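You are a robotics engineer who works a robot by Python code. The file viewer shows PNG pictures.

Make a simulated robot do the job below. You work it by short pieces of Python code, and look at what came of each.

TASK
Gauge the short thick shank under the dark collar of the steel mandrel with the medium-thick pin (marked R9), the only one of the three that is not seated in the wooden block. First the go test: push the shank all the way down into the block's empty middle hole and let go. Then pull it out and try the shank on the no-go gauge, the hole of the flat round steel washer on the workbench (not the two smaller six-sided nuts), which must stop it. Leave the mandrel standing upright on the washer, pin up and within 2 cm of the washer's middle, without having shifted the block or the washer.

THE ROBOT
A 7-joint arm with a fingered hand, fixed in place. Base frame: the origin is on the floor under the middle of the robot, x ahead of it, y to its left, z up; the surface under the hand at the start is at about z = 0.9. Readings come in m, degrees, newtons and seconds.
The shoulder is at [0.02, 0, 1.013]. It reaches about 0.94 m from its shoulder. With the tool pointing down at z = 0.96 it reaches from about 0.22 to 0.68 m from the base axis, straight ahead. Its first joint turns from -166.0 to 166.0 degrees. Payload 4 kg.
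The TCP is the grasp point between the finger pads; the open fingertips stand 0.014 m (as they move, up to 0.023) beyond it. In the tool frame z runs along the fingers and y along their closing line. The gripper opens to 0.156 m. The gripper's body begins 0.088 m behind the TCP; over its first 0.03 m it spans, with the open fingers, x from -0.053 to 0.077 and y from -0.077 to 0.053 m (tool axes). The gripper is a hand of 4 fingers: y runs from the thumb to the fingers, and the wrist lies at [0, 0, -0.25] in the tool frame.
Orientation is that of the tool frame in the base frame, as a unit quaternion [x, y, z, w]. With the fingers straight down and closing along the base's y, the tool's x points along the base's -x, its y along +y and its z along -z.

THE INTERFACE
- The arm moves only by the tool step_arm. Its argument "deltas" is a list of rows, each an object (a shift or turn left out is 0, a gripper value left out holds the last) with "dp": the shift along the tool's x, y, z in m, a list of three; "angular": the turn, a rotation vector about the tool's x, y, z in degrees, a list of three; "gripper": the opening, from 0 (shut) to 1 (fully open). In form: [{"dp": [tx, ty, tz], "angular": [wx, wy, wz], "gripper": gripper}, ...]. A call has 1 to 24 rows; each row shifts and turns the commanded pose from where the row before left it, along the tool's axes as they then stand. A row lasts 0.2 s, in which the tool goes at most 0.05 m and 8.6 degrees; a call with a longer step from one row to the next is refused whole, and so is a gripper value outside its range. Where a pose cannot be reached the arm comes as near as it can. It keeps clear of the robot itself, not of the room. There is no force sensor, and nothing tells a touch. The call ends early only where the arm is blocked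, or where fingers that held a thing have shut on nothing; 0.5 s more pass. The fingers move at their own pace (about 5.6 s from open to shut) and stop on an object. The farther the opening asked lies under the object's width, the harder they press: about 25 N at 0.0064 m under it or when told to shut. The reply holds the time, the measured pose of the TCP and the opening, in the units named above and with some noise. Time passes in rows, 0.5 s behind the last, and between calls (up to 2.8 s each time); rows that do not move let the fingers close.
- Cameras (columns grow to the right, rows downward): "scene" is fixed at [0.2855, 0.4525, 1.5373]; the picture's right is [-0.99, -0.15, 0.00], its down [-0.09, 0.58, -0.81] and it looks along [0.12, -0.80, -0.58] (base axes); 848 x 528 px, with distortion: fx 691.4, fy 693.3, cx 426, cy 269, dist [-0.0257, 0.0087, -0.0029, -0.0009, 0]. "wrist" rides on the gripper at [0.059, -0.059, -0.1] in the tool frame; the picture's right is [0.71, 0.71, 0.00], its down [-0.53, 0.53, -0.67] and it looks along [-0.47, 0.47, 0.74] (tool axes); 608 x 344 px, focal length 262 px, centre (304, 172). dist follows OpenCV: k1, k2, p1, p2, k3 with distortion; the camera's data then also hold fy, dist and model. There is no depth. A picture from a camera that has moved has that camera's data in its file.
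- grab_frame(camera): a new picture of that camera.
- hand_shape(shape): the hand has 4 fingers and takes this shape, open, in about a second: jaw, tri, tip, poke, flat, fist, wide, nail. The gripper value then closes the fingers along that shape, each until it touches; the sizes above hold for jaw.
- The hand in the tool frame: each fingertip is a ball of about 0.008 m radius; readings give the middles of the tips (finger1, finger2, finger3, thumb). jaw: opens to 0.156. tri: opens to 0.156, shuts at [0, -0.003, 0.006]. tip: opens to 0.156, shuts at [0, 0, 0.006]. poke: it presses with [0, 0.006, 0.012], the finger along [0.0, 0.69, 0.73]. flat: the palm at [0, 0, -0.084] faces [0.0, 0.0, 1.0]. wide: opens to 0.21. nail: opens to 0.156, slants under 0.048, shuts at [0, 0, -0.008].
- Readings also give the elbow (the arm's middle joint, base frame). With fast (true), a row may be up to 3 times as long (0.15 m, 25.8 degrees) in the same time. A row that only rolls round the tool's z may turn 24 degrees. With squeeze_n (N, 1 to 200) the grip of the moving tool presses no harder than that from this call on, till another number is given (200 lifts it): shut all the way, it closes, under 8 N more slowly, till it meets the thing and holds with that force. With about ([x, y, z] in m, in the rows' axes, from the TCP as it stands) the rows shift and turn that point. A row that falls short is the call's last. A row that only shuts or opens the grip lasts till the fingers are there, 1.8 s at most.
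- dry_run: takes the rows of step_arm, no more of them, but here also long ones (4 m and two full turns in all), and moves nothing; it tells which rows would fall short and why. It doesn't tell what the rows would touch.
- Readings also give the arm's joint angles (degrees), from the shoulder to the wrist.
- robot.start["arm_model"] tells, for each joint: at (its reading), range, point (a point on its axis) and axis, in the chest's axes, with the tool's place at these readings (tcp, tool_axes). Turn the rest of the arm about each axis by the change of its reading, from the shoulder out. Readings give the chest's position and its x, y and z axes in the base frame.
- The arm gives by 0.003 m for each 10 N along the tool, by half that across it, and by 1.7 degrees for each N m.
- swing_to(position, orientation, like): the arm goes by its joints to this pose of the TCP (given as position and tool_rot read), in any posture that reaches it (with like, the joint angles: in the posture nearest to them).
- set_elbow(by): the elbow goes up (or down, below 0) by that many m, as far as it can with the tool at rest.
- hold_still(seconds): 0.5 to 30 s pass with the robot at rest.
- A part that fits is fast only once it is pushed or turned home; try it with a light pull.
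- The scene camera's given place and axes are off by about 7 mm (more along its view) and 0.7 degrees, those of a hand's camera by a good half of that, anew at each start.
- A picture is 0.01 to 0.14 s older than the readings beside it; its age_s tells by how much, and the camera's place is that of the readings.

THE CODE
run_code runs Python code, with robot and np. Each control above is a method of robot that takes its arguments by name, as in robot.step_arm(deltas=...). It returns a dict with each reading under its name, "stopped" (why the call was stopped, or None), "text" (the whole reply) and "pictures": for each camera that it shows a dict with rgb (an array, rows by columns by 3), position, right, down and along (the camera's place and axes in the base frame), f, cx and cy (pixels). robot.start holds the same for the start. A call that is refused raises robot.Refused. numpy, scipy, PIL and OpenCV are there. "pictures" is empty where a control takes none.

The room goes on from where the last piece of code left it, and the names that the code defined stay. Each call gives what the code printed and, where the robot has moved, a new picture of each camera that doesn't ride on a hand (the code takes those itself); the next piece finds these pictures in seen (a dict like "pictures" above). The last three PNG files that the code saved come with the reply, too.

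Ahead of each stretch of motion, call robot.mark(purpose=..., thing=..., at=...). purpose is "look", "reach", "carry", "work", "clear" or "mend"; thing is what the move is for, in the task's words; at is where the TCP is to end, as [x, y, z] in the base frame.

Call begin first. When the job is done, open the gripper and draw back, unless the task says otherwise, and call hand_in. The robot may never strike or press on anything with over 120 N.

Request:
begin()

```text
The code runs in /workdir/runs/start0.
time: 0.0
position: [0.4146, -0.2497, 1.1065]
tool_rot: [0.001, 1.0, 0.0, 0.0]
width: 0.1558
shape: jaw
fingertips: [[0.0862, 0.0003, 0.0058], [0.0002, 0.0859, 0.0054], [-0.0857, -0.0003, 0.0059], [-0.0001, -0.0856, 0.0055]]
joint angles: [-91.3, -37.3, -89.6, 79.3, 142.2, -98.6, 85.2]
elbow: [0.0622, -0.1964, 1.2739]
chest position: [-0.0001, -0.0006, 1.0121]
chest axes: [[1.0, -0.0002, 0.0], [0.0002, 1.0, 0.0], [0.0, 0.0, 1.0]]
at 0 s; pictures: scene
```

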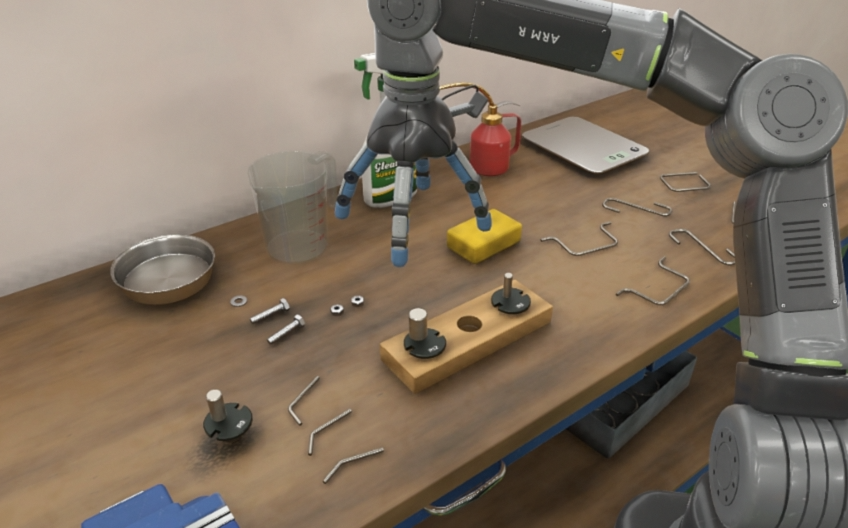

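```python
import cv2, json
from PIL import Image
print({k:v for k,v in robot.start.items() if k not in('pictures',)})
s=robot.grab_frame(camera='scene'); w=robot.grab_frame(camera='wrist')
S=s['pictures']['scene']; W=w['pictures']['wrist']
print({k:v for k,v in S.items() if k!='rgb'}); print({k:v for k,v in W.items() if k!='rgb'})
Image.fromarray(S['rgb']).save('s0.png')
def crop(P,x0,y0,x1,y1,k,name):
    im=P['rgb'][y0:y1,x0:x1]
    Image.fromarray(cv2.resize(im,None,fx=k,fy=k,interpolation=cv2.INTER_CUBIC)).save(name)
crop(S,170,370,290,480,8,'a.png'); crop(S,370,255,570,400,6,'b.png');crop(W,0,0,608,344,2,'w.png')
```

```text
{'stopped': None, 'text': 'time: 0.0\nposition: [0.4146, -0.2497, 1.1065]\ntool_rot: [0.001, 1.0, 0.0, 0.0]\nwidth: 0.1558\nshape: jaw\nfingertips: [[0.0862, 0.0003, 0.0058], [0.0002, 0.0859, 0.0054], [-0.0857, -0.0003, 0.0059], [-0.0001, -0.0856, 0.0055]]\njoint angles: [-91.3, -37.3, -89.6, 79.3, 142.2, -98.6, 85.2]\nelbow: [0.0622, -0.1964, 1.2739]\nchest position: [-0.0001, -0.0006, 1.0121]\nchest axes: [[1.0, -0.0002, 0.0], [0.0002, 1.0, 0.0], [0.0, 0.0, 1.0]]', 'time': 0.0, 'position': [0.4146, -0.2497, 1.1065], 'tool_rot': [0.001, 1.0, 0.0, 0.0], 'width': 0.1558, 'shape': 'jaw', 'fingertips': [[0.0862, 0.0003, 0.0058], [0.0002, 0.0859, 0.0054], [-0.0857, -0.0003, 0.0059], [-0.0001, -0.0856, 0.0055]], 'joint angles': [-91.3, -37.3, -89.6, 79.3, 142.2, -98.6, 85.2], 'elbow': [0.0622, -0.1964, 1.2739], 'chest position': [-0.0001, -0.0006, 1.0121], 'chest axes': [[1.0, -0.0002, 0.0], [0.0002, 1.0, 0.0], [0.0, 0.0, 1.0]], 'arm_model': {'at': [-91.34, -37.27, -89.6, 79.33, 142.21, -98.62, 85.22], 'range': [[-164.0, 164.0], [-84.0, 118.0], [-147.0, 147.0], [2.0, 147.0], [-164.0, 164.0], [-115.0, 55.0], [-172.0, 172.0]], 'point': [[0.02, 0.0, -0.1647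], [0.02, 0.0, 0.0], [0.0214, -0.0591, 0.0778], [0.0619, -0.1961, 0.2593], [0.1703, -0.2282, 0.3061], [0.4143, -0.2489, 0.3437], [0.4144, -0.2489, 0.2737]], 'axis': [[0.0, 0.0, -1.0], [-0.9997, -0.0234, 0.0], [0.0142, -0.6053, 0.7958], [-0.0256, 0.7954, 0.6055], [0.9849, -0.0836, 0.1515], [-0.0846, -0.9964, 0.0003], [0.0015, -0.0004, -1.0]], 'slides': [False, False, False, False, False, False, False], 'tcp': [0.4147, -0.249, 0.0933], 'tool_axes': [[-1.0, 0.0014, -0.0015], [0.0014, 1.0, -0.0004], [0.0015, -0.0004, -1.0]]}}
{'position': array([0.2855, 0.4525, 1.5373]), 'right': array([-0.9893, -0.1461,  0.    ]), 'down': array([-0.0852,  0.5769, -0.8124]), 'along': array([ 0.1187, -0.8037, -0.5831]), 'f': 691.4, 'cx': 426.0, 'cy': 269.0, 'fy': 693.3, 'dist': array([-0.0257,  0.0087, -0.0029, -0.0009,  0.    ]), 'model': 'radial', 'age_s': 0.034}
{'position': array([ 0.3564, -0.3084,  1.207 ]), 'right': array([-0.7067,  0.7075, -0.0008]), 'down': array([0.5252, 0.5253, 0.6695]), 'along': array([ 0.4741,  0.4727, -0.7428]), 'f': 262.0, 'cx': 304.0, 'cy': 172.0, 'age_s': 0.015}
at 0 s; pictures: a.png, b.png, w.png
```

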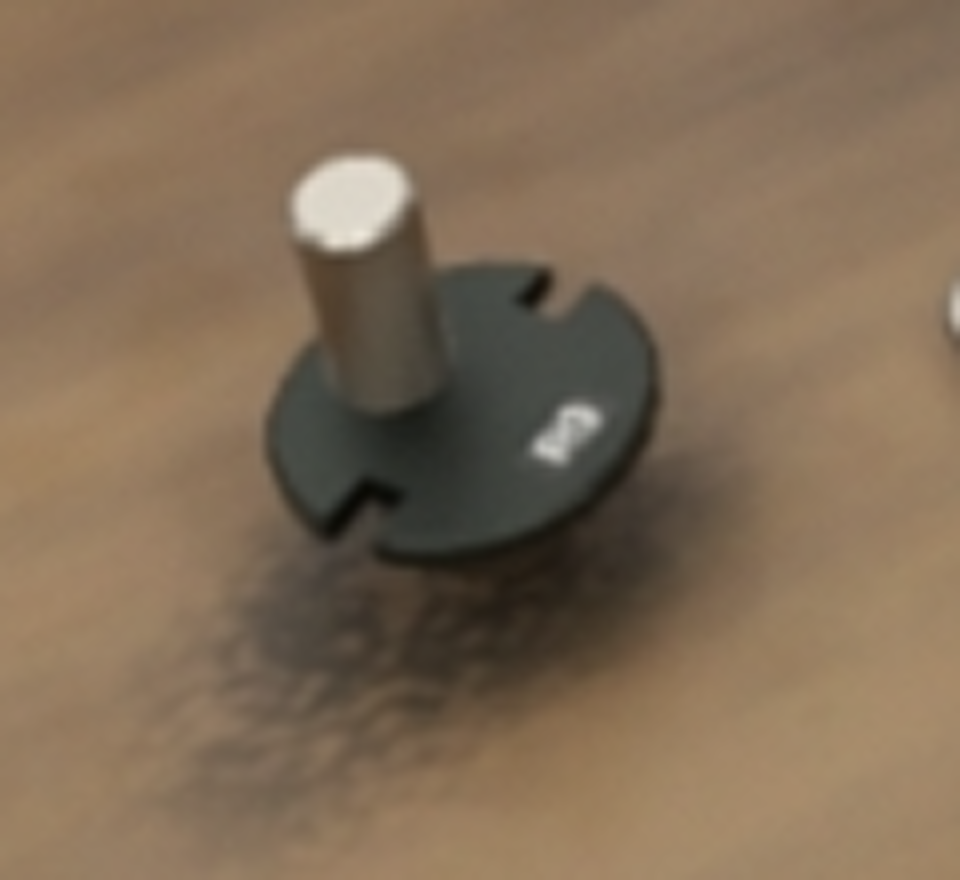

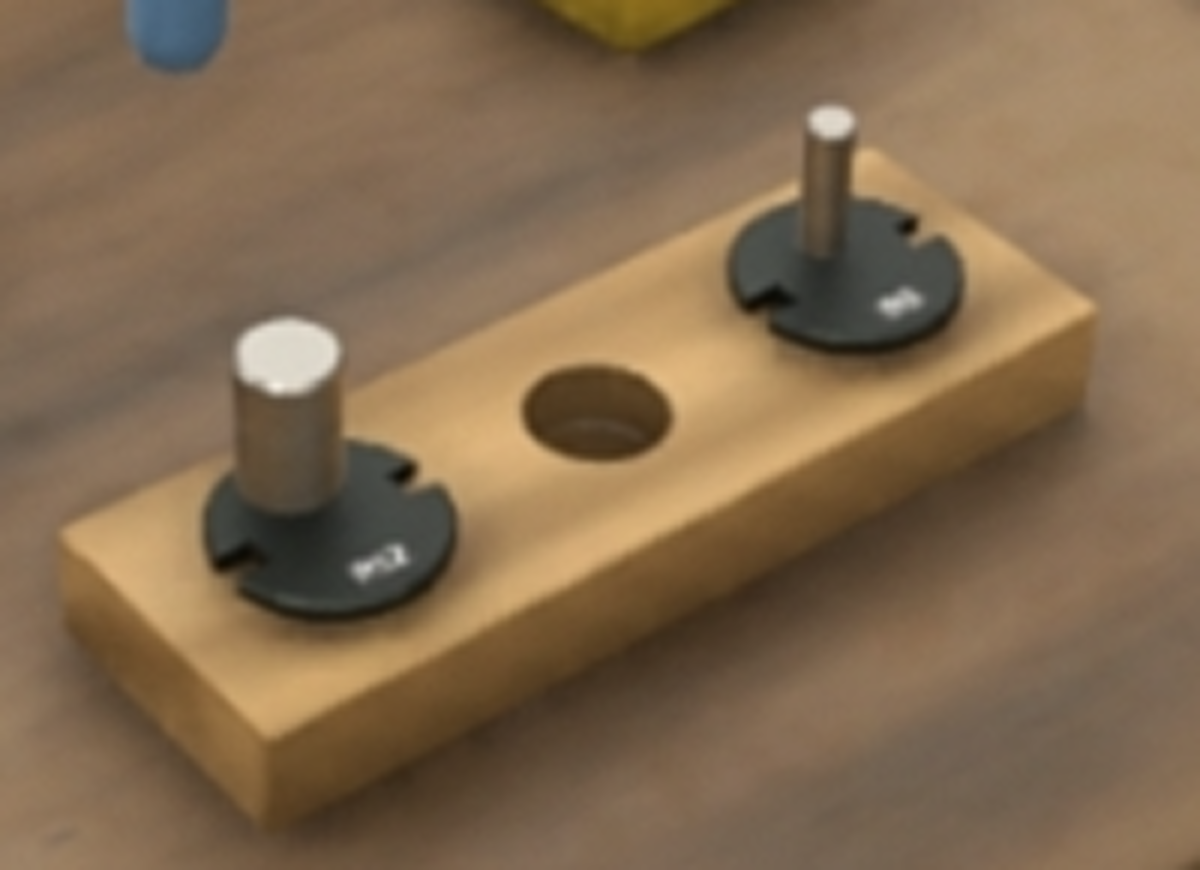

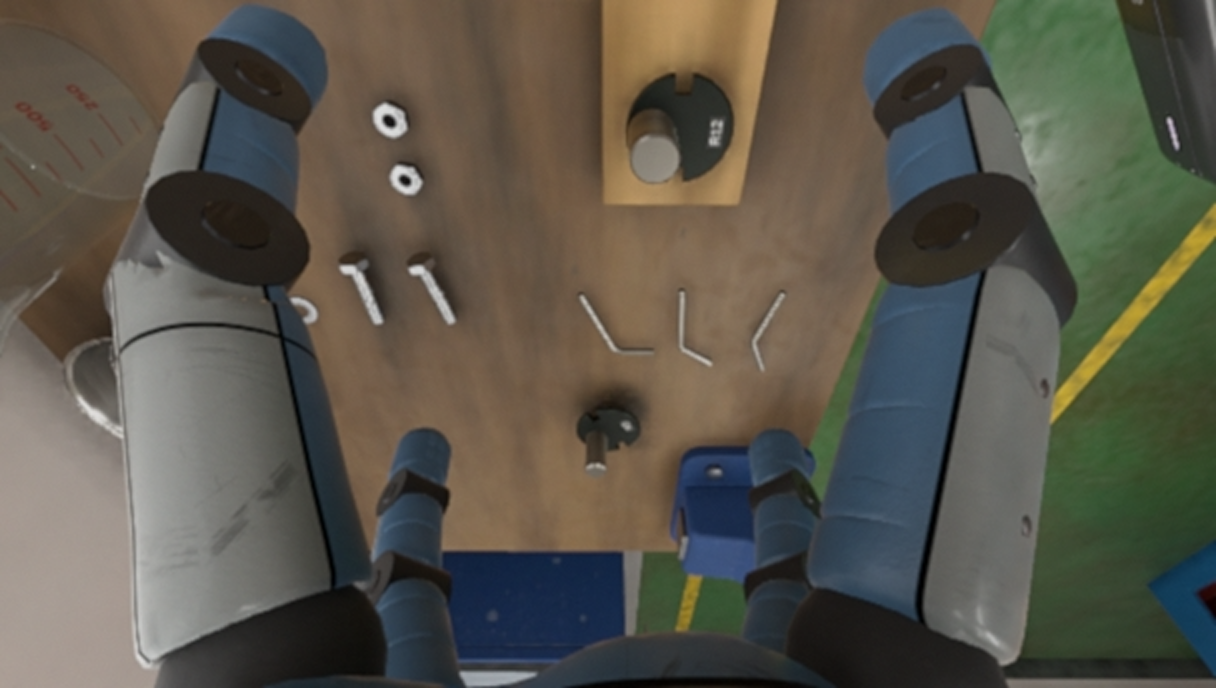

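```python
from scipy.spatial.transform import Rotation as Rot
from scipy.optimize import least_squares
def ray(P,u,v):
    fy=P.get('fy',P['f'])
    if 'dist' in P:
        K=np.array([[P['f'],0,P['cx']],[0,fy,P['cy']],[0,0,1]])
        x,y=cv2.undistortPoints(np.array([[[u,v]]],float),K,np.array(P['dist'])).ravel()
    else: x,y=(u-P['cx'])/P['f'],(v-P['cy'])/fy
    d=P['along']+x*P['right']+y*P['down']
    return np.array(P['position']),d/np.linalg.norm(d)
def onz(P,u,v,z):
    o,d=ray(P,u,v); return o+d*(z-o[2])/d[2]
def proj(P,X):
    X=np.atleast_2d(X)-P['position']
    z=X@P['along']; x=X@P['right']/z; y=X@P['down']/z
    if 'dist' in P:
        k1,k2,p1,p2,k3=P['dist']; r2=x*x+y*y; c=1+k1*r2+k2*r2*r2
        x,y=x*c+2*p1*x*y+p2*(r2+2*x*x), y*c+p1*(r2+2*y*y)+2*p2*x*y
    return np.c_[P['cx']+P['f']*x,P['cy']+P.get('fy',P['f'])*y]
def tri(*obs):
    A=np.zeros((3,3));b=np.zeros(3)
    rs=[ray(*o) for o in obs]
    for o,d in rs:
        M=np.eye(3)-np.outer(d,d);A+=M;b+=M@o
    X=np.linalg.solve(A,b)
    return X,[float(np.linalg.norm(np.cross(X-o,d))) for o,d in rs]
def avg(cam,n=8):
    Ps=[robot.grab_frame(camera=cam)['pictures'][cam] for _ in range(n)]
    P=dict(Ps[0]); P['fl']=np.mean([p['rgb'].astype(float) for p in Ps],0); P['rgb']=P['fl'].round().astype(np.uint8)
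    for k in('position','right','down','along'): P[k]=np.mean([p[k] for p in Ps],0)
    return P
S0=avg('scene'); W0=avg('wrist')
crop(W0,270,180,340,250,12,'a.png'); crop(W0,290,0,400,110,8,'b.png'); crop(S0,220,280,380,355,7,'c.png')
np.set_printoptions(precision=4,suppress=True)
def px(x,y,x0,y0,k): return (x0+(x+.5)/k-.5,y0+(y+.5)/k-.5)
print('R9 pin top',tri((S0,*px(351,202,170,370,8)),(W0,*px(596,467,0,0,2))))
print('R12 top',tri((S0,*px(288,355,370,255,6)),(W0,*px(655,159,0,0,2))))
print('corner',tri((S0,*px(62,537,370,255,6)),(W0,*px(604,204,0,0,2))))
print('corner',tri((S0,*px(270,738,370,255,6)),(W0,*px(740,204,0,0,2))))
print('nut',tri((S0,357.5,299.5),(W0,*px(390,120,0,0,2))))
print('nut',tri((S0,337,309),(W0,*px(406,180,0,0,2))))
print('washer',tri((S0,238,300.5),(W0,*px(302,311,0,0,2))))
```

```text
R9 pin top (array([ 0.6111, -0.0656,  0.9598]), [0.0029026627030152474, 0.002902662703015433])
R12 top (array([ 0.403 , -0.226 ,  0.9749]), [0.0065936133013932904, 0.006593613301393189])
corner (array([ 0.4509, -0.2112,  0.9308]), [0.006688072393334993, 0.006688072393335017])
corner (array([ 0.3964, -0.1561,  0.93  ]), [0.006771411616142165, 0.006771411616142098])
nut (array([ 0.5056, -0.3211,  0.9135]), [0.005228790802993455, 0.005228790802993558])
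nut (array([ 0.5303, -0.297 ,  0.9124]), [0.005353040612649852, 0.005353040612649864])
washer (array([ 0.6778, -0.2982,  0.9082]), [0.0024482878231815073, 0.0024482878231815277])
at 0 s; pictures: a.png, b.png, c.png
```

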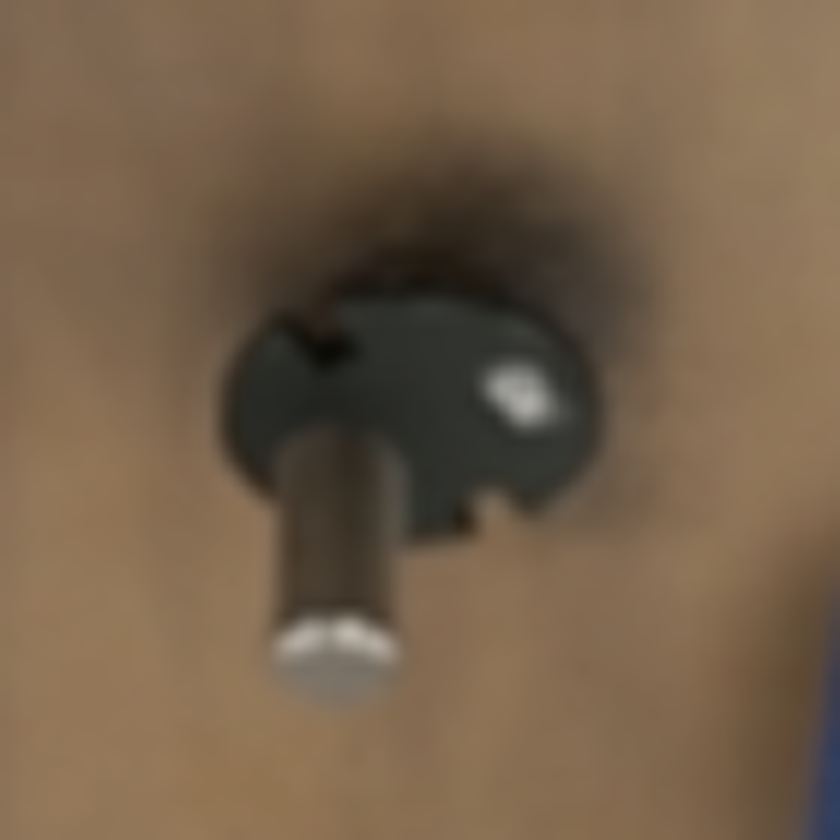

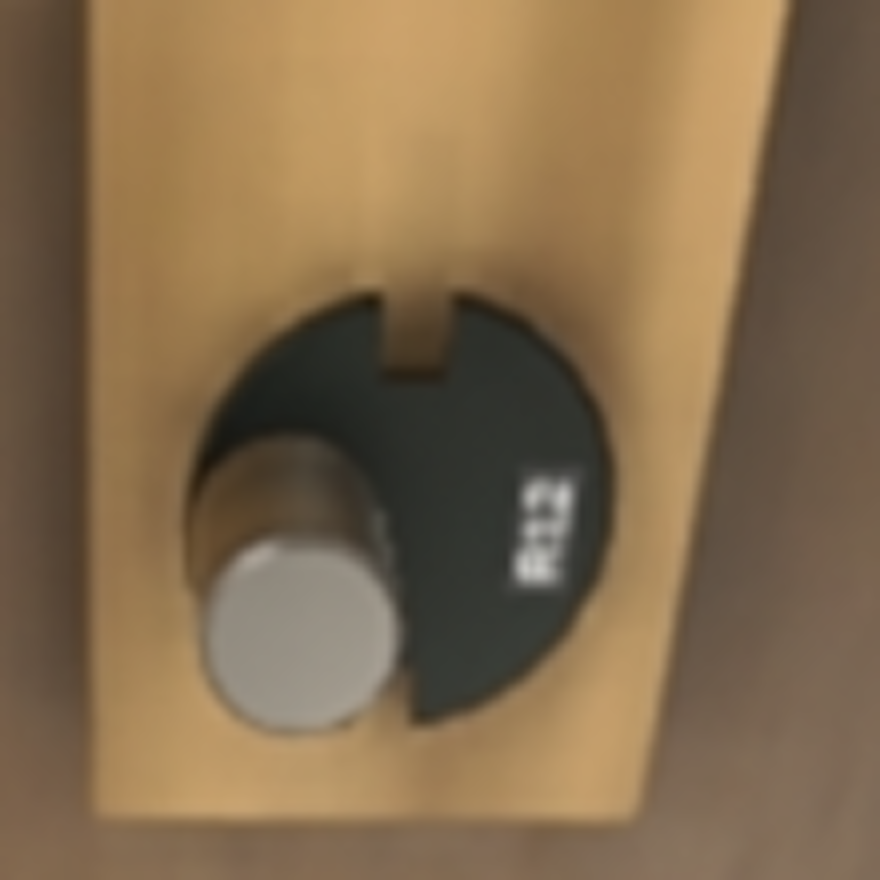

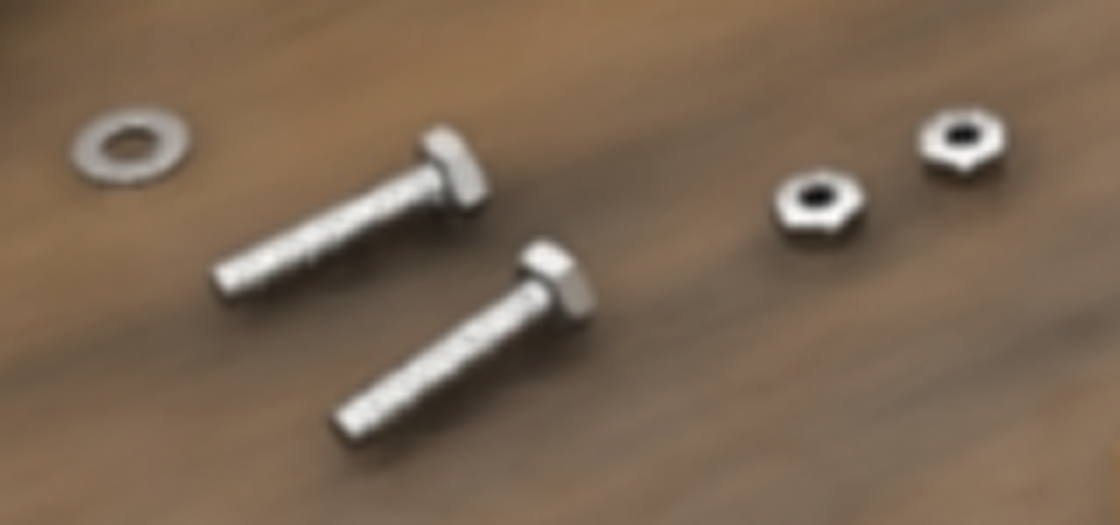

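```python
cur=robot.grab_frame(camera='wrist')
print([k for k in cur])
R0=Rot.from_quat(robot.start['tool_rot']); p0=np.array(robot.start['position'])
RD=Rot.from_quat([0,1,0,0])
def orient(yaw,lean,az):
    # yaw about vertical, then lean so that tool z points toward azimuth az
    a=np.radians(az); ax=np.array([np.sin(a),-np.cos(a),0])
    return Rot.from_rotvec(ax*np.radians(lean))*Rot.from_euler('z',yaw,degrees=True)*RD
print(orient(0,20,0).apply([0,0,1]))
def row(pa,Ra,pb,Rb,g=None):
    r={'dp':Ra.inv().apply(np.array(pb)-pa).tolist(),'angular':np.degrees((Ra.inv()*Rb).as_rotvec()).tolist()}
    if g is not None: r['gripper']=float(g)
    return r
for tgt in ([0.68,-0.305,0.95],[0.67,-0.30,0.95]):
  for lean in (0,8,12,15,18,22):
    r=robot.dry_run(deltas=[row(p0,R0,tgt,orient(0,lean,-24))])
    print(tgt,lean,r['text'])
```

```text
['stopped', 'text', 'taken', 'pictures']
[ 0.342   0.     -0.9397]
[0.68, -0.305, 0.95] 0 would fall short: row 1 (row 1: the arm is stretched; short by 0.083 m and 0.0 degrees; no clear posture reaches the last pose from here; it does with the tool turned by [0.0, -30.0, 0.0] degrees about the base axes)
fingertips at the last pose, as now bent (base frame): [[0.594, -0.304, 0.944], [0.68, -0.218, 0.944], [0.766, -0.304, 0.945], [0.68, -0.39, 0.945]]
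[0.68, -0.305, 0.95] 8 would fall short: row 1 (row 1: the arm is stretched; short by 0.037 m and 1.0 degrees; no clear posture reaches the last pose from here; it does with the tool turned by [0.0, -30.0, 2.0] degrees about the base axes)
fingertips at the last pose, as now bent (base frame): [[0.596, -0.305, 0.933], [0.681, -0.219, 0.94], [0.766, -0.304, 0.956], [0.681, -0.39, 0.949]]
[0.68, -0.305, 0.95] 12 would fall short: row 1 (row 1: the arm is stretched; short by 0.005 m and 0.0 degrees; no clear posture reaches the last pose from here; it does with the tool turned by [0.0, -15.0, 1.0] degrees about the base axes)
fingertips at the last pose, as now bent (base frame): [[0.597, -0.305, 0.928], [0.682, -0.219, 0.937], [0.766, -0.304, 0.961], [0.681, -0.39, 0.952]]
[0.68, -0.305, 0.95] 15 every row is in reach
fingertips at the last pose, as now bent (base frame): [[0.598, -0.306, 0.924], [0.683, -0.219, 0.936], [0.765, -0.304, 0.965], [0.681, -0.39, 0.954]]
[0.68, -0.305, 0.95] 18 every row is in reach
fingertips at the last pose, as now bent (base frame): [[0.6, -0.307, 0.92], [0.684, -0.22, 0.934], [0.765, -0.303, 0.969], [0.681, -0.39, 0.956]]
[0.68, -0.305, 0.95] 22 every row is in reach
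fingertips at the last pose, as now bent (base frame): [[0.602, -0.308, 0.915], [0.685, -0.22, 0.932], [0.763, -0.303, 0.974], [0.68, -0.39, 0.958]]
[0.67, -0.3, 0.95] 0 would fall short: row 1 (row 1: the arm is stretched; short by 0.069 m and 0.0 degrees; no clear posture reaches the last pose from here; it does with the tool turned by [0.0, -30.0, 0.0] degrees about the base axes)
fingertips at the last pose, as now bent (base frame): [[0.584, -0.299, 0.944], [0.67, -0.213, 0.944], [0.756, -0.299, 0.945], [0.67, -0.385, 0.945]]
[0.67, -0.3, 0.95] 8 would fall short: row 1 (row 1: the arm is stretched; short by 0.018 m and 0.0 degrees; no clear posture reaches the last pose from here; it does with the tool turned by [-11.0, -11.0, -1.0] degrees about the base axes)
fingertips at the last pose, as now bent (base frame): [[0.586, -0.3, 0.933], [0.671, -0.214, 0.94], [0.756, -0.299, 0.956], [0.671, -0.385, 0.949]]
[0.67, -0.3, 0.95] 12 every row is in reach
fingertips at the last pose, as now bent (base frame): [[0.587, -0.3, 0.928], [0.672, -0.214, 0.937], [0.756, -0.299, 0.961], [0.671, -0.385, 0.952]]
[0.67, -0.3, 0.95] 15 every row is in reach
fingertips at the last pose, as now bent (base frame): [[0.588, -0.301, 0.924], [0.673, -0.214, 0.936], [0.755, -0.299, 0.965], [0.671, -0.385, 0.954]]
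[0.67, -0.3, 0.95] 18 every row is in reach
fingertips at the last pose, as now bent (base frame): [[0.59, -0.302, 0.92], [0.674, -0.215, 0.934], [0.755, -0.298, 0.969], [0.671, -0.385, 0.956]]
[0.67, -0.3, 0.95] 22 every row is in reach
fingertips at the last pose, as now bent (base frame): [[0.592, -0.303, 0.915], [0.675, -0.215, 0.932], [0.753, -0.298, 0.974], [0.67, -0.385, 0.958]]
at 0 s; pictures: scene
```

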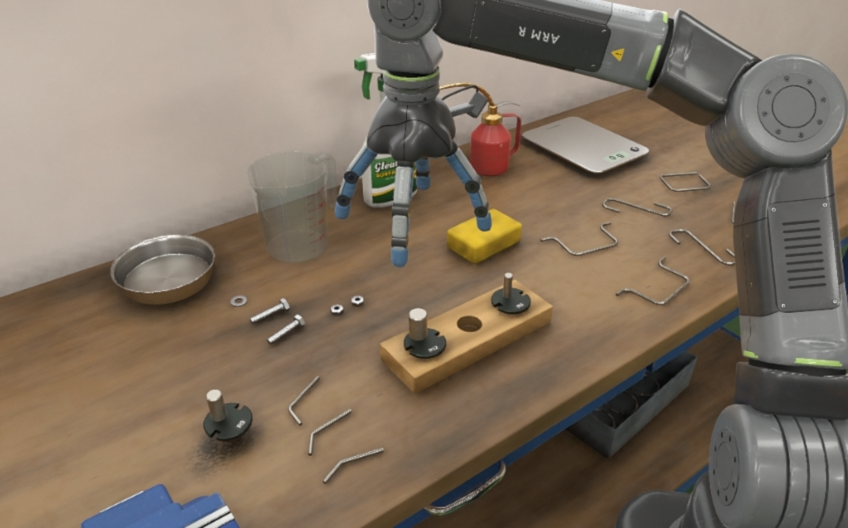

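```python
tips=p0+R0.apply(np.array(robot.start['fingertips']))
print(tips, proj(S0,tips), proj(W0,tips))
def overlay(P,x0,y0,x1,y1,k,name,pts=(),curves=(),gain=1.0):
    im=cv2.resize(P['rgb'][y0:y1,x0:x1],None,fx=k,fy=k,interpolation=cv2.INTER_CUBIC)
    if gain!=1: im=(255*(im/255.)**(1/gain)).astype(np.uint8)
    im=np.ascontiguousarray(im)
    T=lambda q:((np.array(q)-[x0,y0]+.5)*k-.5)
    for q in pts: cv2.drawMarker(im,tuple(int(round(c)) for c in T(q)),(255,0,0),cv2.MARKER_CROSS,12,1)
    for c in curves:
        for q in T(c): cv2.circle(im,(int(round(q[0])),int(round(q[1]))),1,(0,255,0),-1)
    Image.fromarray(im).save(name)
overlay(S0,320,150,510,280,6,'a.png',proj(S0,tips))
overlay(W0,0,0,608,344,2,'b.png',proj(W0,tips))
overlay(S0,190,380,270,460,12,'c.png',gain=1.6)
```

```text
[[ 0.3284 -0.2492  1.1007]
 [ 0.4146 -0.1638  1.1011]
 [ 0.5003 -0.2502  1.1006]
 [ 0.4145 -0.3353  1.101 ]] [[476.4278 223.7052]
 [391.9669 257.9626]
 [336.088  212.41  ]
 [416.3762 183.686 ]] [[476.7063  18.7271]
 [395.9572 225.4376]
 [213.4418 224.3585]
 [135.941   19.2227]]
at 0 s; pictures: a.png, b.png, c.png
```

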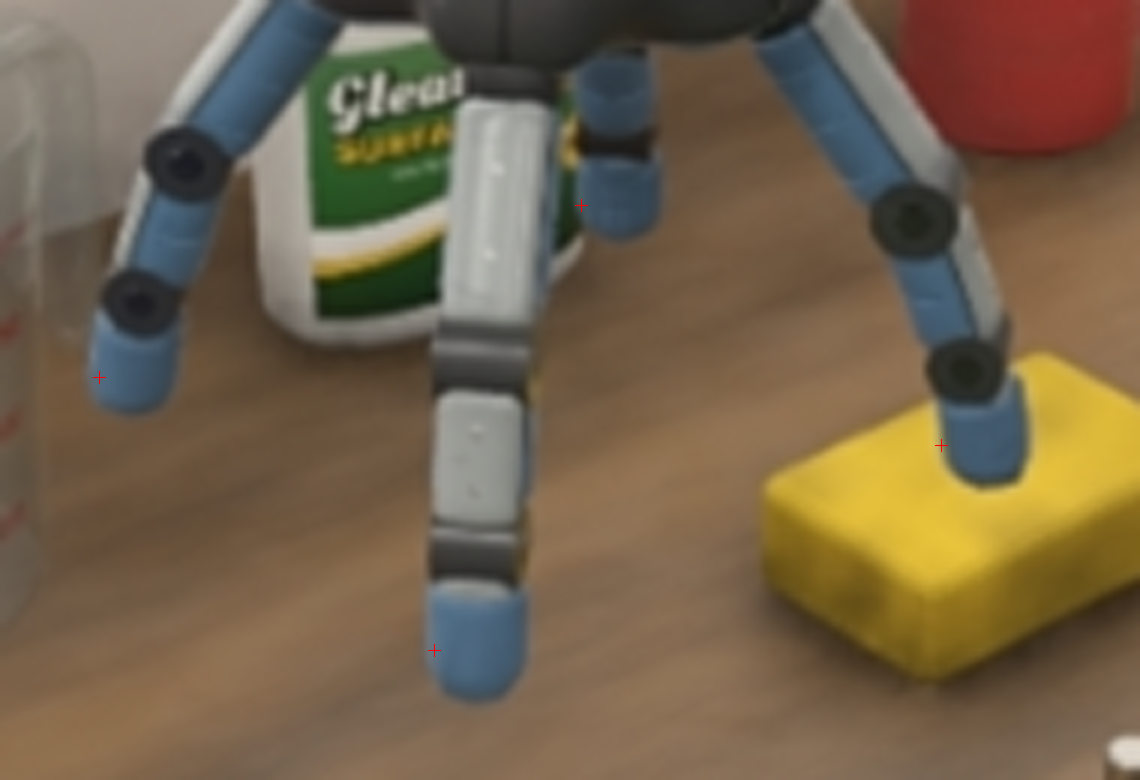

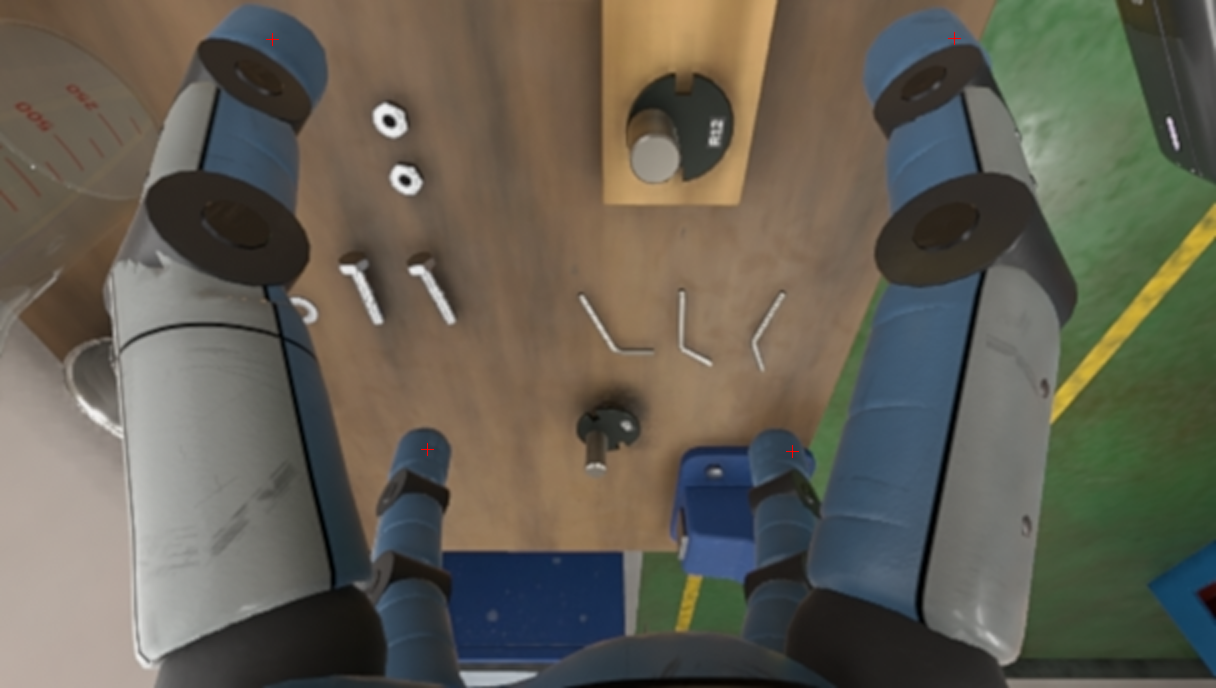

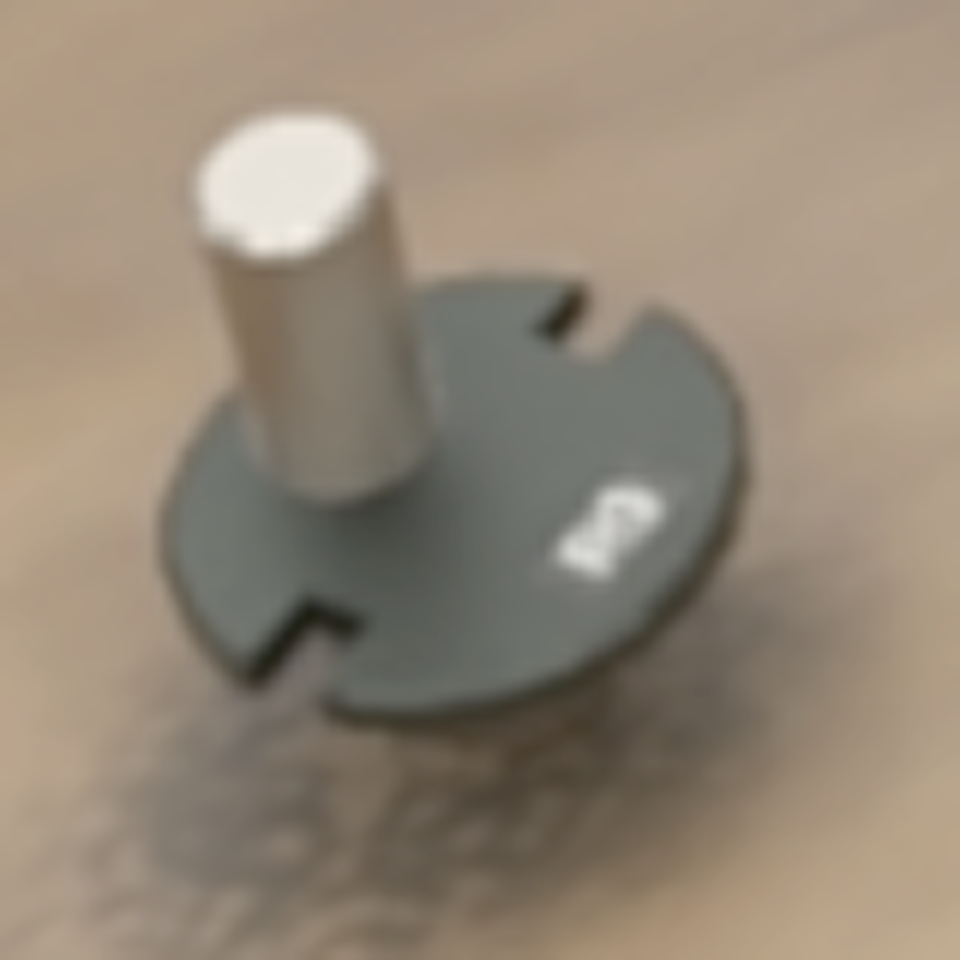

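```python
overlay(S0,275,365,395,495,8,'a.png')
overlay(W0,280,135,400,195,10,'b.png')
overlay(W0,135,40,245,170,8,'c.png')
```

```text
at 0 s; pictures: a.png, b.png, c.png
```

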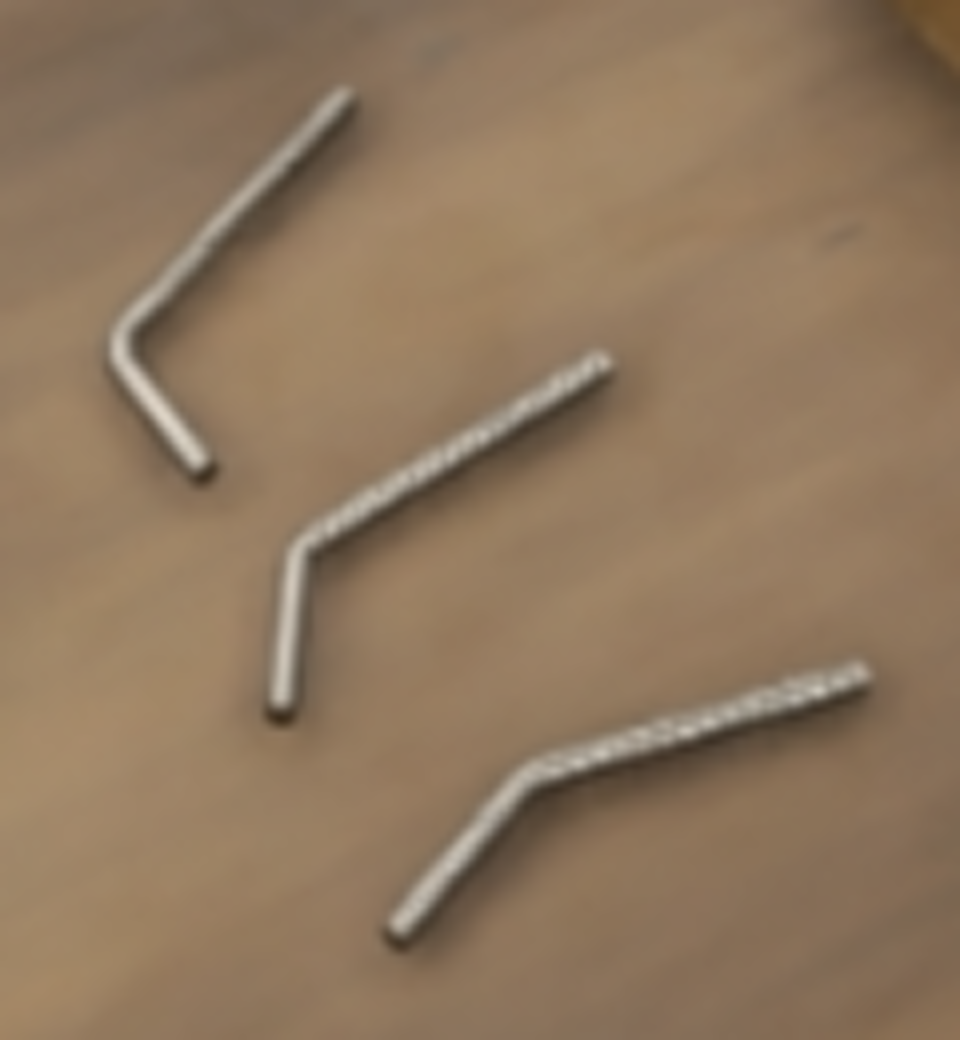

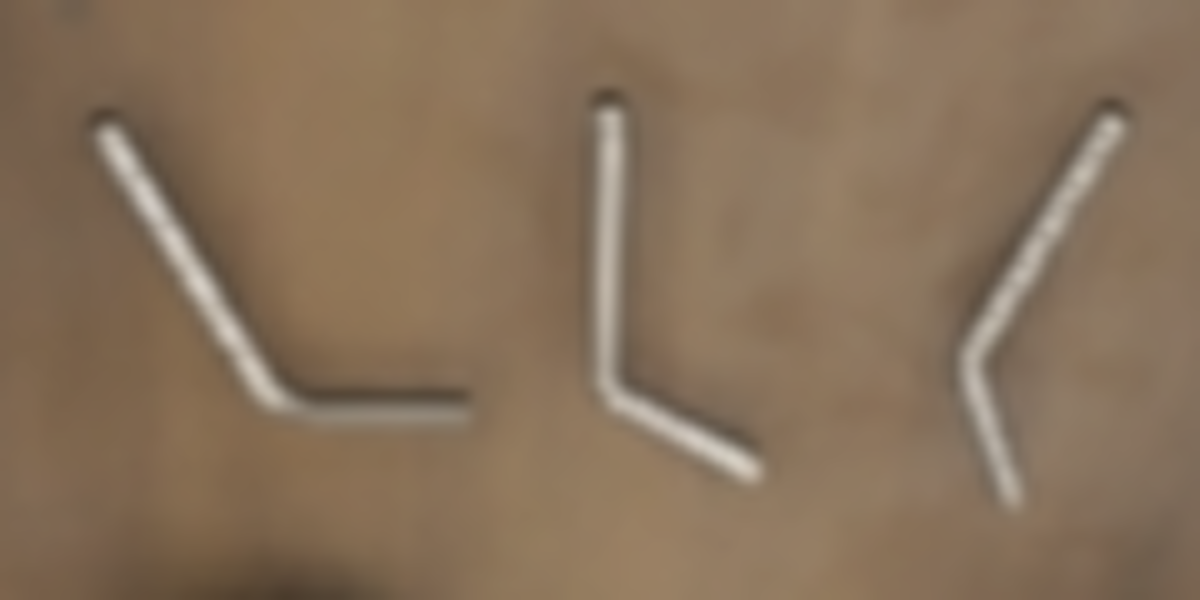

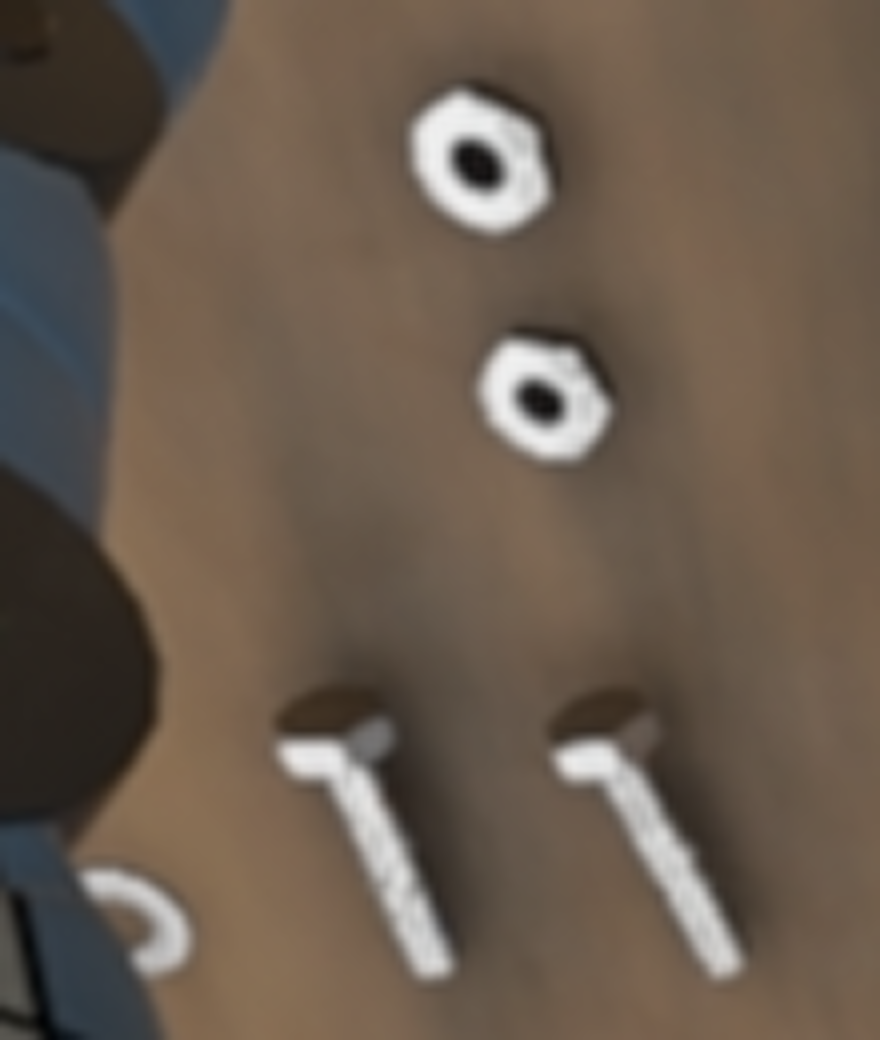

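```python
overlay(W0,60,0,180,150,6,'a.png',gain=1.8)
overlay(W0,420,0,540,150,6,'b.png',gain=1.8)
overlay(W0,175,205,425,310,5,'c.png',gain=1.8)
```

```text
at 0 s; pictures: a.png, b.png, c.png
```

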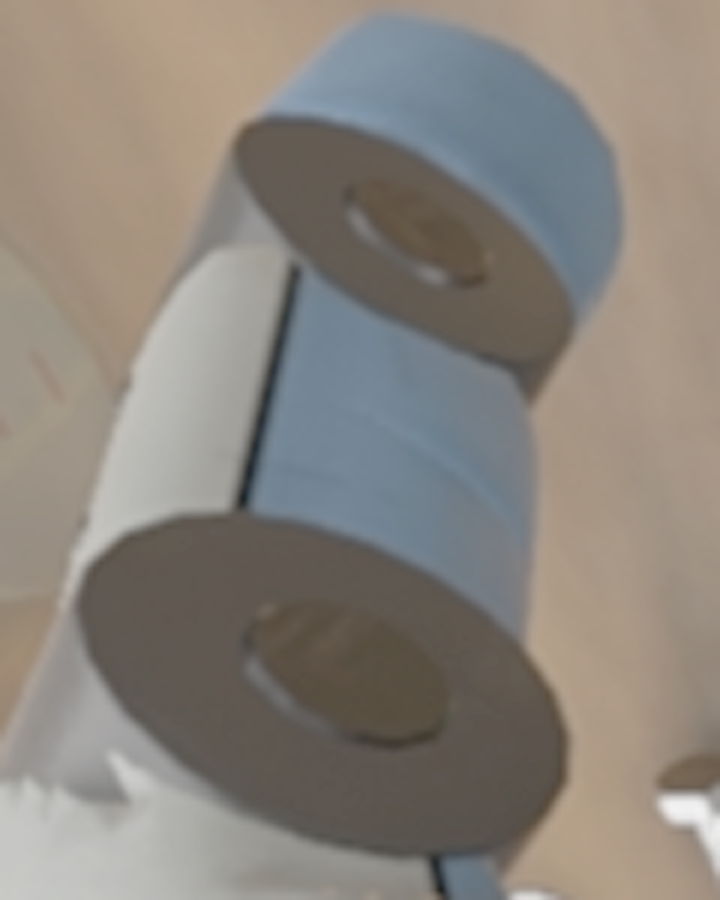

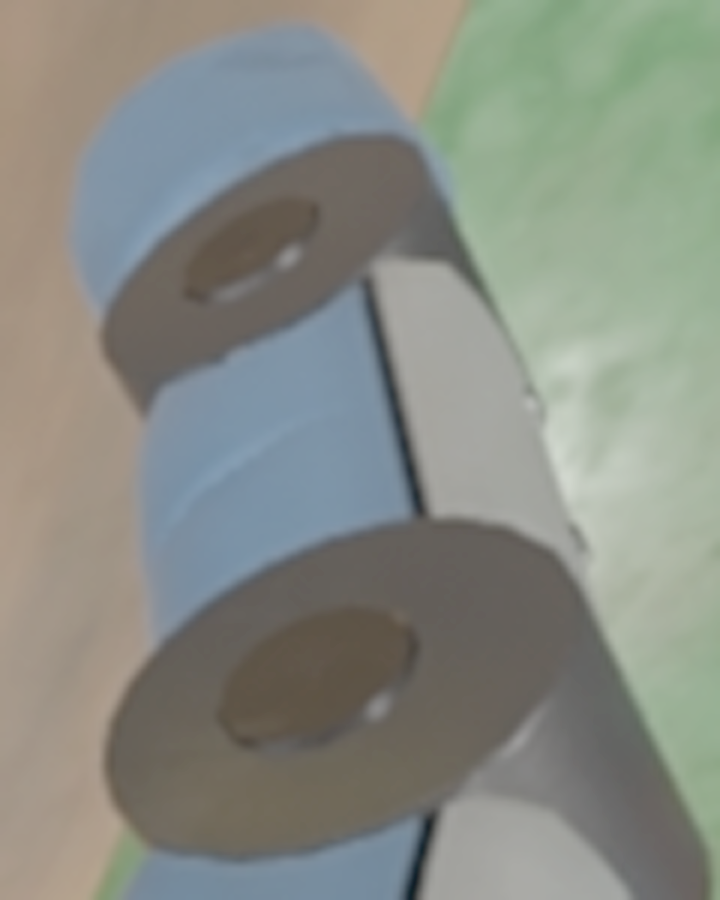

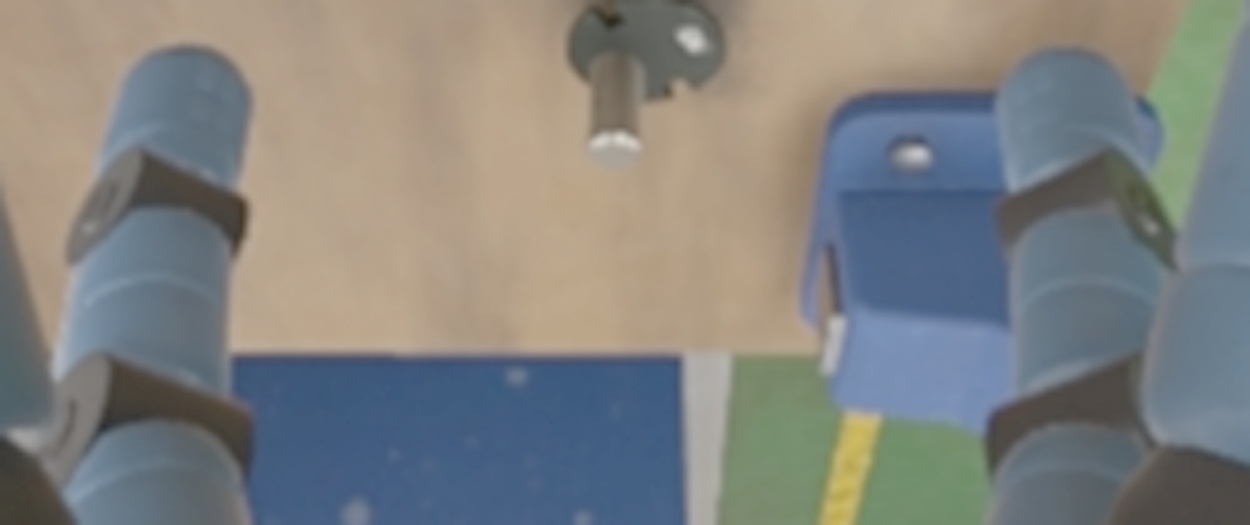

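```python
def corr(P,c):
    Q=dict(P); M=np.c_[P['right'],P['down'],P['along']]
    U,_,Vt=np.linalg.svd(M); M=U@Vt
    Q['position']=P['position']+M@c[:3]
    M2=M@Rot.from_rotvec(c[3:6]).as_matrix()
    Q['right'],Q['down'],Q['along']=M2.T
    return Q
# nominal wrist camera in the tool frame
al=np.array([-0.4734,0.4734,0.7428]); al/=np.linalg.norm(al); ri=np.array([1,1,0])/2**.5
WT=dict(position=np.array([0.0587,-0.0587,-0.1]),right=ri,along=al,down=np.cross(al,ri),f=262.,cx=304.,cy=172.)
print(R0.inv().apply(W0['position']-p0),R0.inv().apply(W0['along']),R0.inv().apply(W0['right']),WT['down'])
views={'S0':S0,'W0':W0}
obs=[] # name, view, u, v, sigma
def add(n,v,uv,s=0.5): obs.append((n,v,uv[0],uv[1],s))
for n,a,b in [('w1a',(347,92),(104,124)),('w1m',(118,350),(278,403)),('w1b',(205,472),(470,408)),('w2a',(609,360),(609,105)),('w2m',(299,550),(609,390)),('w2b',(281,712),(760,472)),('w3a',(870,674),(1114,116)),('w3m',(530,777),(970,366)),('w3b',(396,935),(1015,505))]:
    add(n,'S0',px(*a,275,365,8)); add(n,'W0',px(*b,280,135,10))
for n,a,b in [('n1',(962,134),(477,164)),('n2',(817,196),(540,402)),('b1',(220,282),(436,974)),('b2',(343,428),(729,972)),('washer',(130,146),(128,922))]:
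    add(n,'S0',px(*a,220,280,7),0.3 if n[0]=='n' else .6); add(n,'W0',px(*b,135,40,8),0.3 if n[0]=='n' else .7)
add('R9','S0',px(287,185,190,380,12),.3); add('R9','W0',px(337,662,270,180,12),.3)
add('R12','S0',px(288,355,370,255,6),.3); add('R12','W0',px(301,636,290,0,8),.3)
add('c1','S0',px(60,537,370,255,6)); add('c1','W0',px(95,820,290,0,8))
add('c2','S0',px(270,742,370,255,6)); add('c2','W0',px(638,823,290,0,8))
tipS=[px(*q,320,150,6) for q in [(987,445),(476,654),(132,372),(620,202)]]
tipW={1:px(1062,108,175,205,5),2:px(187,106,175,205,5)}
discs=[(px(420,228,60,0,6),px(251,250,420,0,6)),(px(348,670,60,0,6),px(318,677,420,0,6))]
def BA(verbose=True):
    names=sorted({o[0] for o in obs}); wv=[v for v in views if v[0]=='W']
    X0=[tri(*[(views[o[1]],o[2],o[3]) for o in obs if o[0]==n])[0] for n in names]
    x0=np.r_[np.zeros(12),0.9,[.085,.01,-.012,.075,.011,-.04],np.zeros(6*len(wv)),np.ravel(X0)]
    k=19+6*len(wv)
    def cams(x):
        C={v:corr(P,x[:6]) for v,P in views.items() if v[0]=='S'}
        for i,v in enumerate(wv): C[v]=corr(views[v],x[6:12]+x[19+6*i:25+6*i])
        return C
    def f(x):
        C=cams(x); X=dict(zip(names,x[k:].reshape(-1,3)))
        r=[(proj(C[v],X[n])[0]-[u,w])/s for n,v,u,w,s in obs]
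        r+=[x[:3]/[.004,.004,.007],x[3:6]/np.radians(.5),x[6:9]/.003,x[9:12]/np.radians(.35)]
        for i in range(len(wv)): r+=[x[19+6*i:22+6*i]/.0002,x[22+6*i:25+6*i]/np.radians(.04)]
        r.append(((proj(C['S0'],tips)-tipS)/.8).ravel())
        T=corr(WT,x[6:12])
        r.append((proj(T,[0,.086,.0057])[0]-tipW[1])/1.);r.append((proj(T,[-.086,0,.0057])[0]-tipW[2])/1.)
        for j,(a,b) in enumerate(discs):
            q=x[13+3*j:16+3*j]
            r.append((proj(T,[q[1],-q[0],q[2]])[0]-a)/.7); r.append((proj(T,[q[0],-q[1],q[2]])[0]-b)/.7); r.append([(q[1]-.01)/.002])
        r.append([(X[n][2]-x[12]-.002)/.0005 for n in names if n[0]=='w' and n!='washer'])
        r.append([(X['washer'][2]-x[12]-.002)/.001,(X['c1'][2]-X['c2'][2])/.0005,(X['n1'][2]-X['n2'][2])/.0003])
        return np.concatenate(r)
    s=least_squares(f,x0,x_scale=.001,loss='soft_l1',f_scale=2); x=s.x
    sd=np.sqrt(np.diag(np.linalg.inv(s.jac.T@s.jac)))
    X=dict(zip(names,x[k:].reshape(-1,3)))
    if verbose:
        print('cost',s.cost,len(s.fun)-len(x)); print('S',x[:3],np.degrees(x[3:6]),'W',x[6:9],np.degrees(x[9:12]),'sdW',sd[6:9],np.degrees(sd[9:12]),'table',x[12],sd[12],x[13:19])
        for i,n in enumerate(names): print(n,X[n],sd[k+3*i:k+3*i+3])
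        for i,o in enumerate(obs):
            e=s.fun[2*i:2*i+2]
            if np.abs(e).max()>2: print('big',o,e)
    return x[:6],x[6:12],x[12],X,cams(x)
cS,cW,zt,X,C=BA()
```

```text
[ 0.0581 -0.0588 -0.1005] [-0.4732  0.4736  0.7428] [0.7081 0.7061 0.0008] [-0.5252  0.5252 -0.6695]
cost 14.553933361582528 45
S [-0.005   0.0006  0.0097] [ 0.0696 -0.2156 -0.0618] W [ 0.0017 -0.0012 -0.0069] [ 0.049   0.4008 -0.2199] sdW [0.0004 0.001  0.001 ] [0.2665 0.1865 0.1106] table 0.904061275741522 0.0016742982455844025 [ 0.0815  0.0112 -0.0195  0.0708  0.009  -0.0465]
R12 [ 0.4047 -0.2258  0.9738] [0.0006 0.0007 0.0011]
R9 [ 0.6116 -0.0615  0.9633] [0.0015 0.0014 0.0016]
b1 [ 0.6464 -0.2536  0.9111] [0.002  0.0015 0.0022]
b2 [ 0.6076 -0.2156  0.9107] [0.0017 0.0014 0.0021]
c1 [ 0.4533 -0.2105  0.9302] [0.0009 0.001  0.0014]
c2 [ 0.3977 -0.1549  0.9303] [0.0009 0.001  0.0014]
n1 [ 0.5105 -0.3236  0.91  ] [0.0011 0.0013 0.0018]
n2 [ 0.5351 -0.299   0.9101] [0.0012 0.0012 0.0018]
w1a [ 0.5243 -0.1642  0.9062] [0.0012 0.0012 0.0017]
w1b [ 0.5237 -0.0844  0.9059] [0.0012 0.0014 0.0017]
w1m [ 0.5442 -0.1064  0.9058] [0.0013 0.0014 0.0017]
w2a [ 0.4699 -0.1152  0.906 ] [0.001  0.0013 0.0017]
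w2b [ 0.4994 -0.042   0.9063] [0.0012 0.0015 0.0017]
w2m [ 0.5056 -0.072   0.906 ] [0.0012 0.0014 0.0017]
w3a [ 0.419  -0.0623  0.9059] [0.001  0.0014 0.0017]
w3b [ 0.4734 -0.0073  0.9065] [0.0012 0.0017 0.0017]
w3m [ 0.462  -0.0367  0.9061] [0.0011 0.0015 0.0017]
washer [ 0.6828 -0.2987  0.9057] [0.0022 0.0016 0.0019]
at 0 s; pictures: none, as the robot has not moved
```

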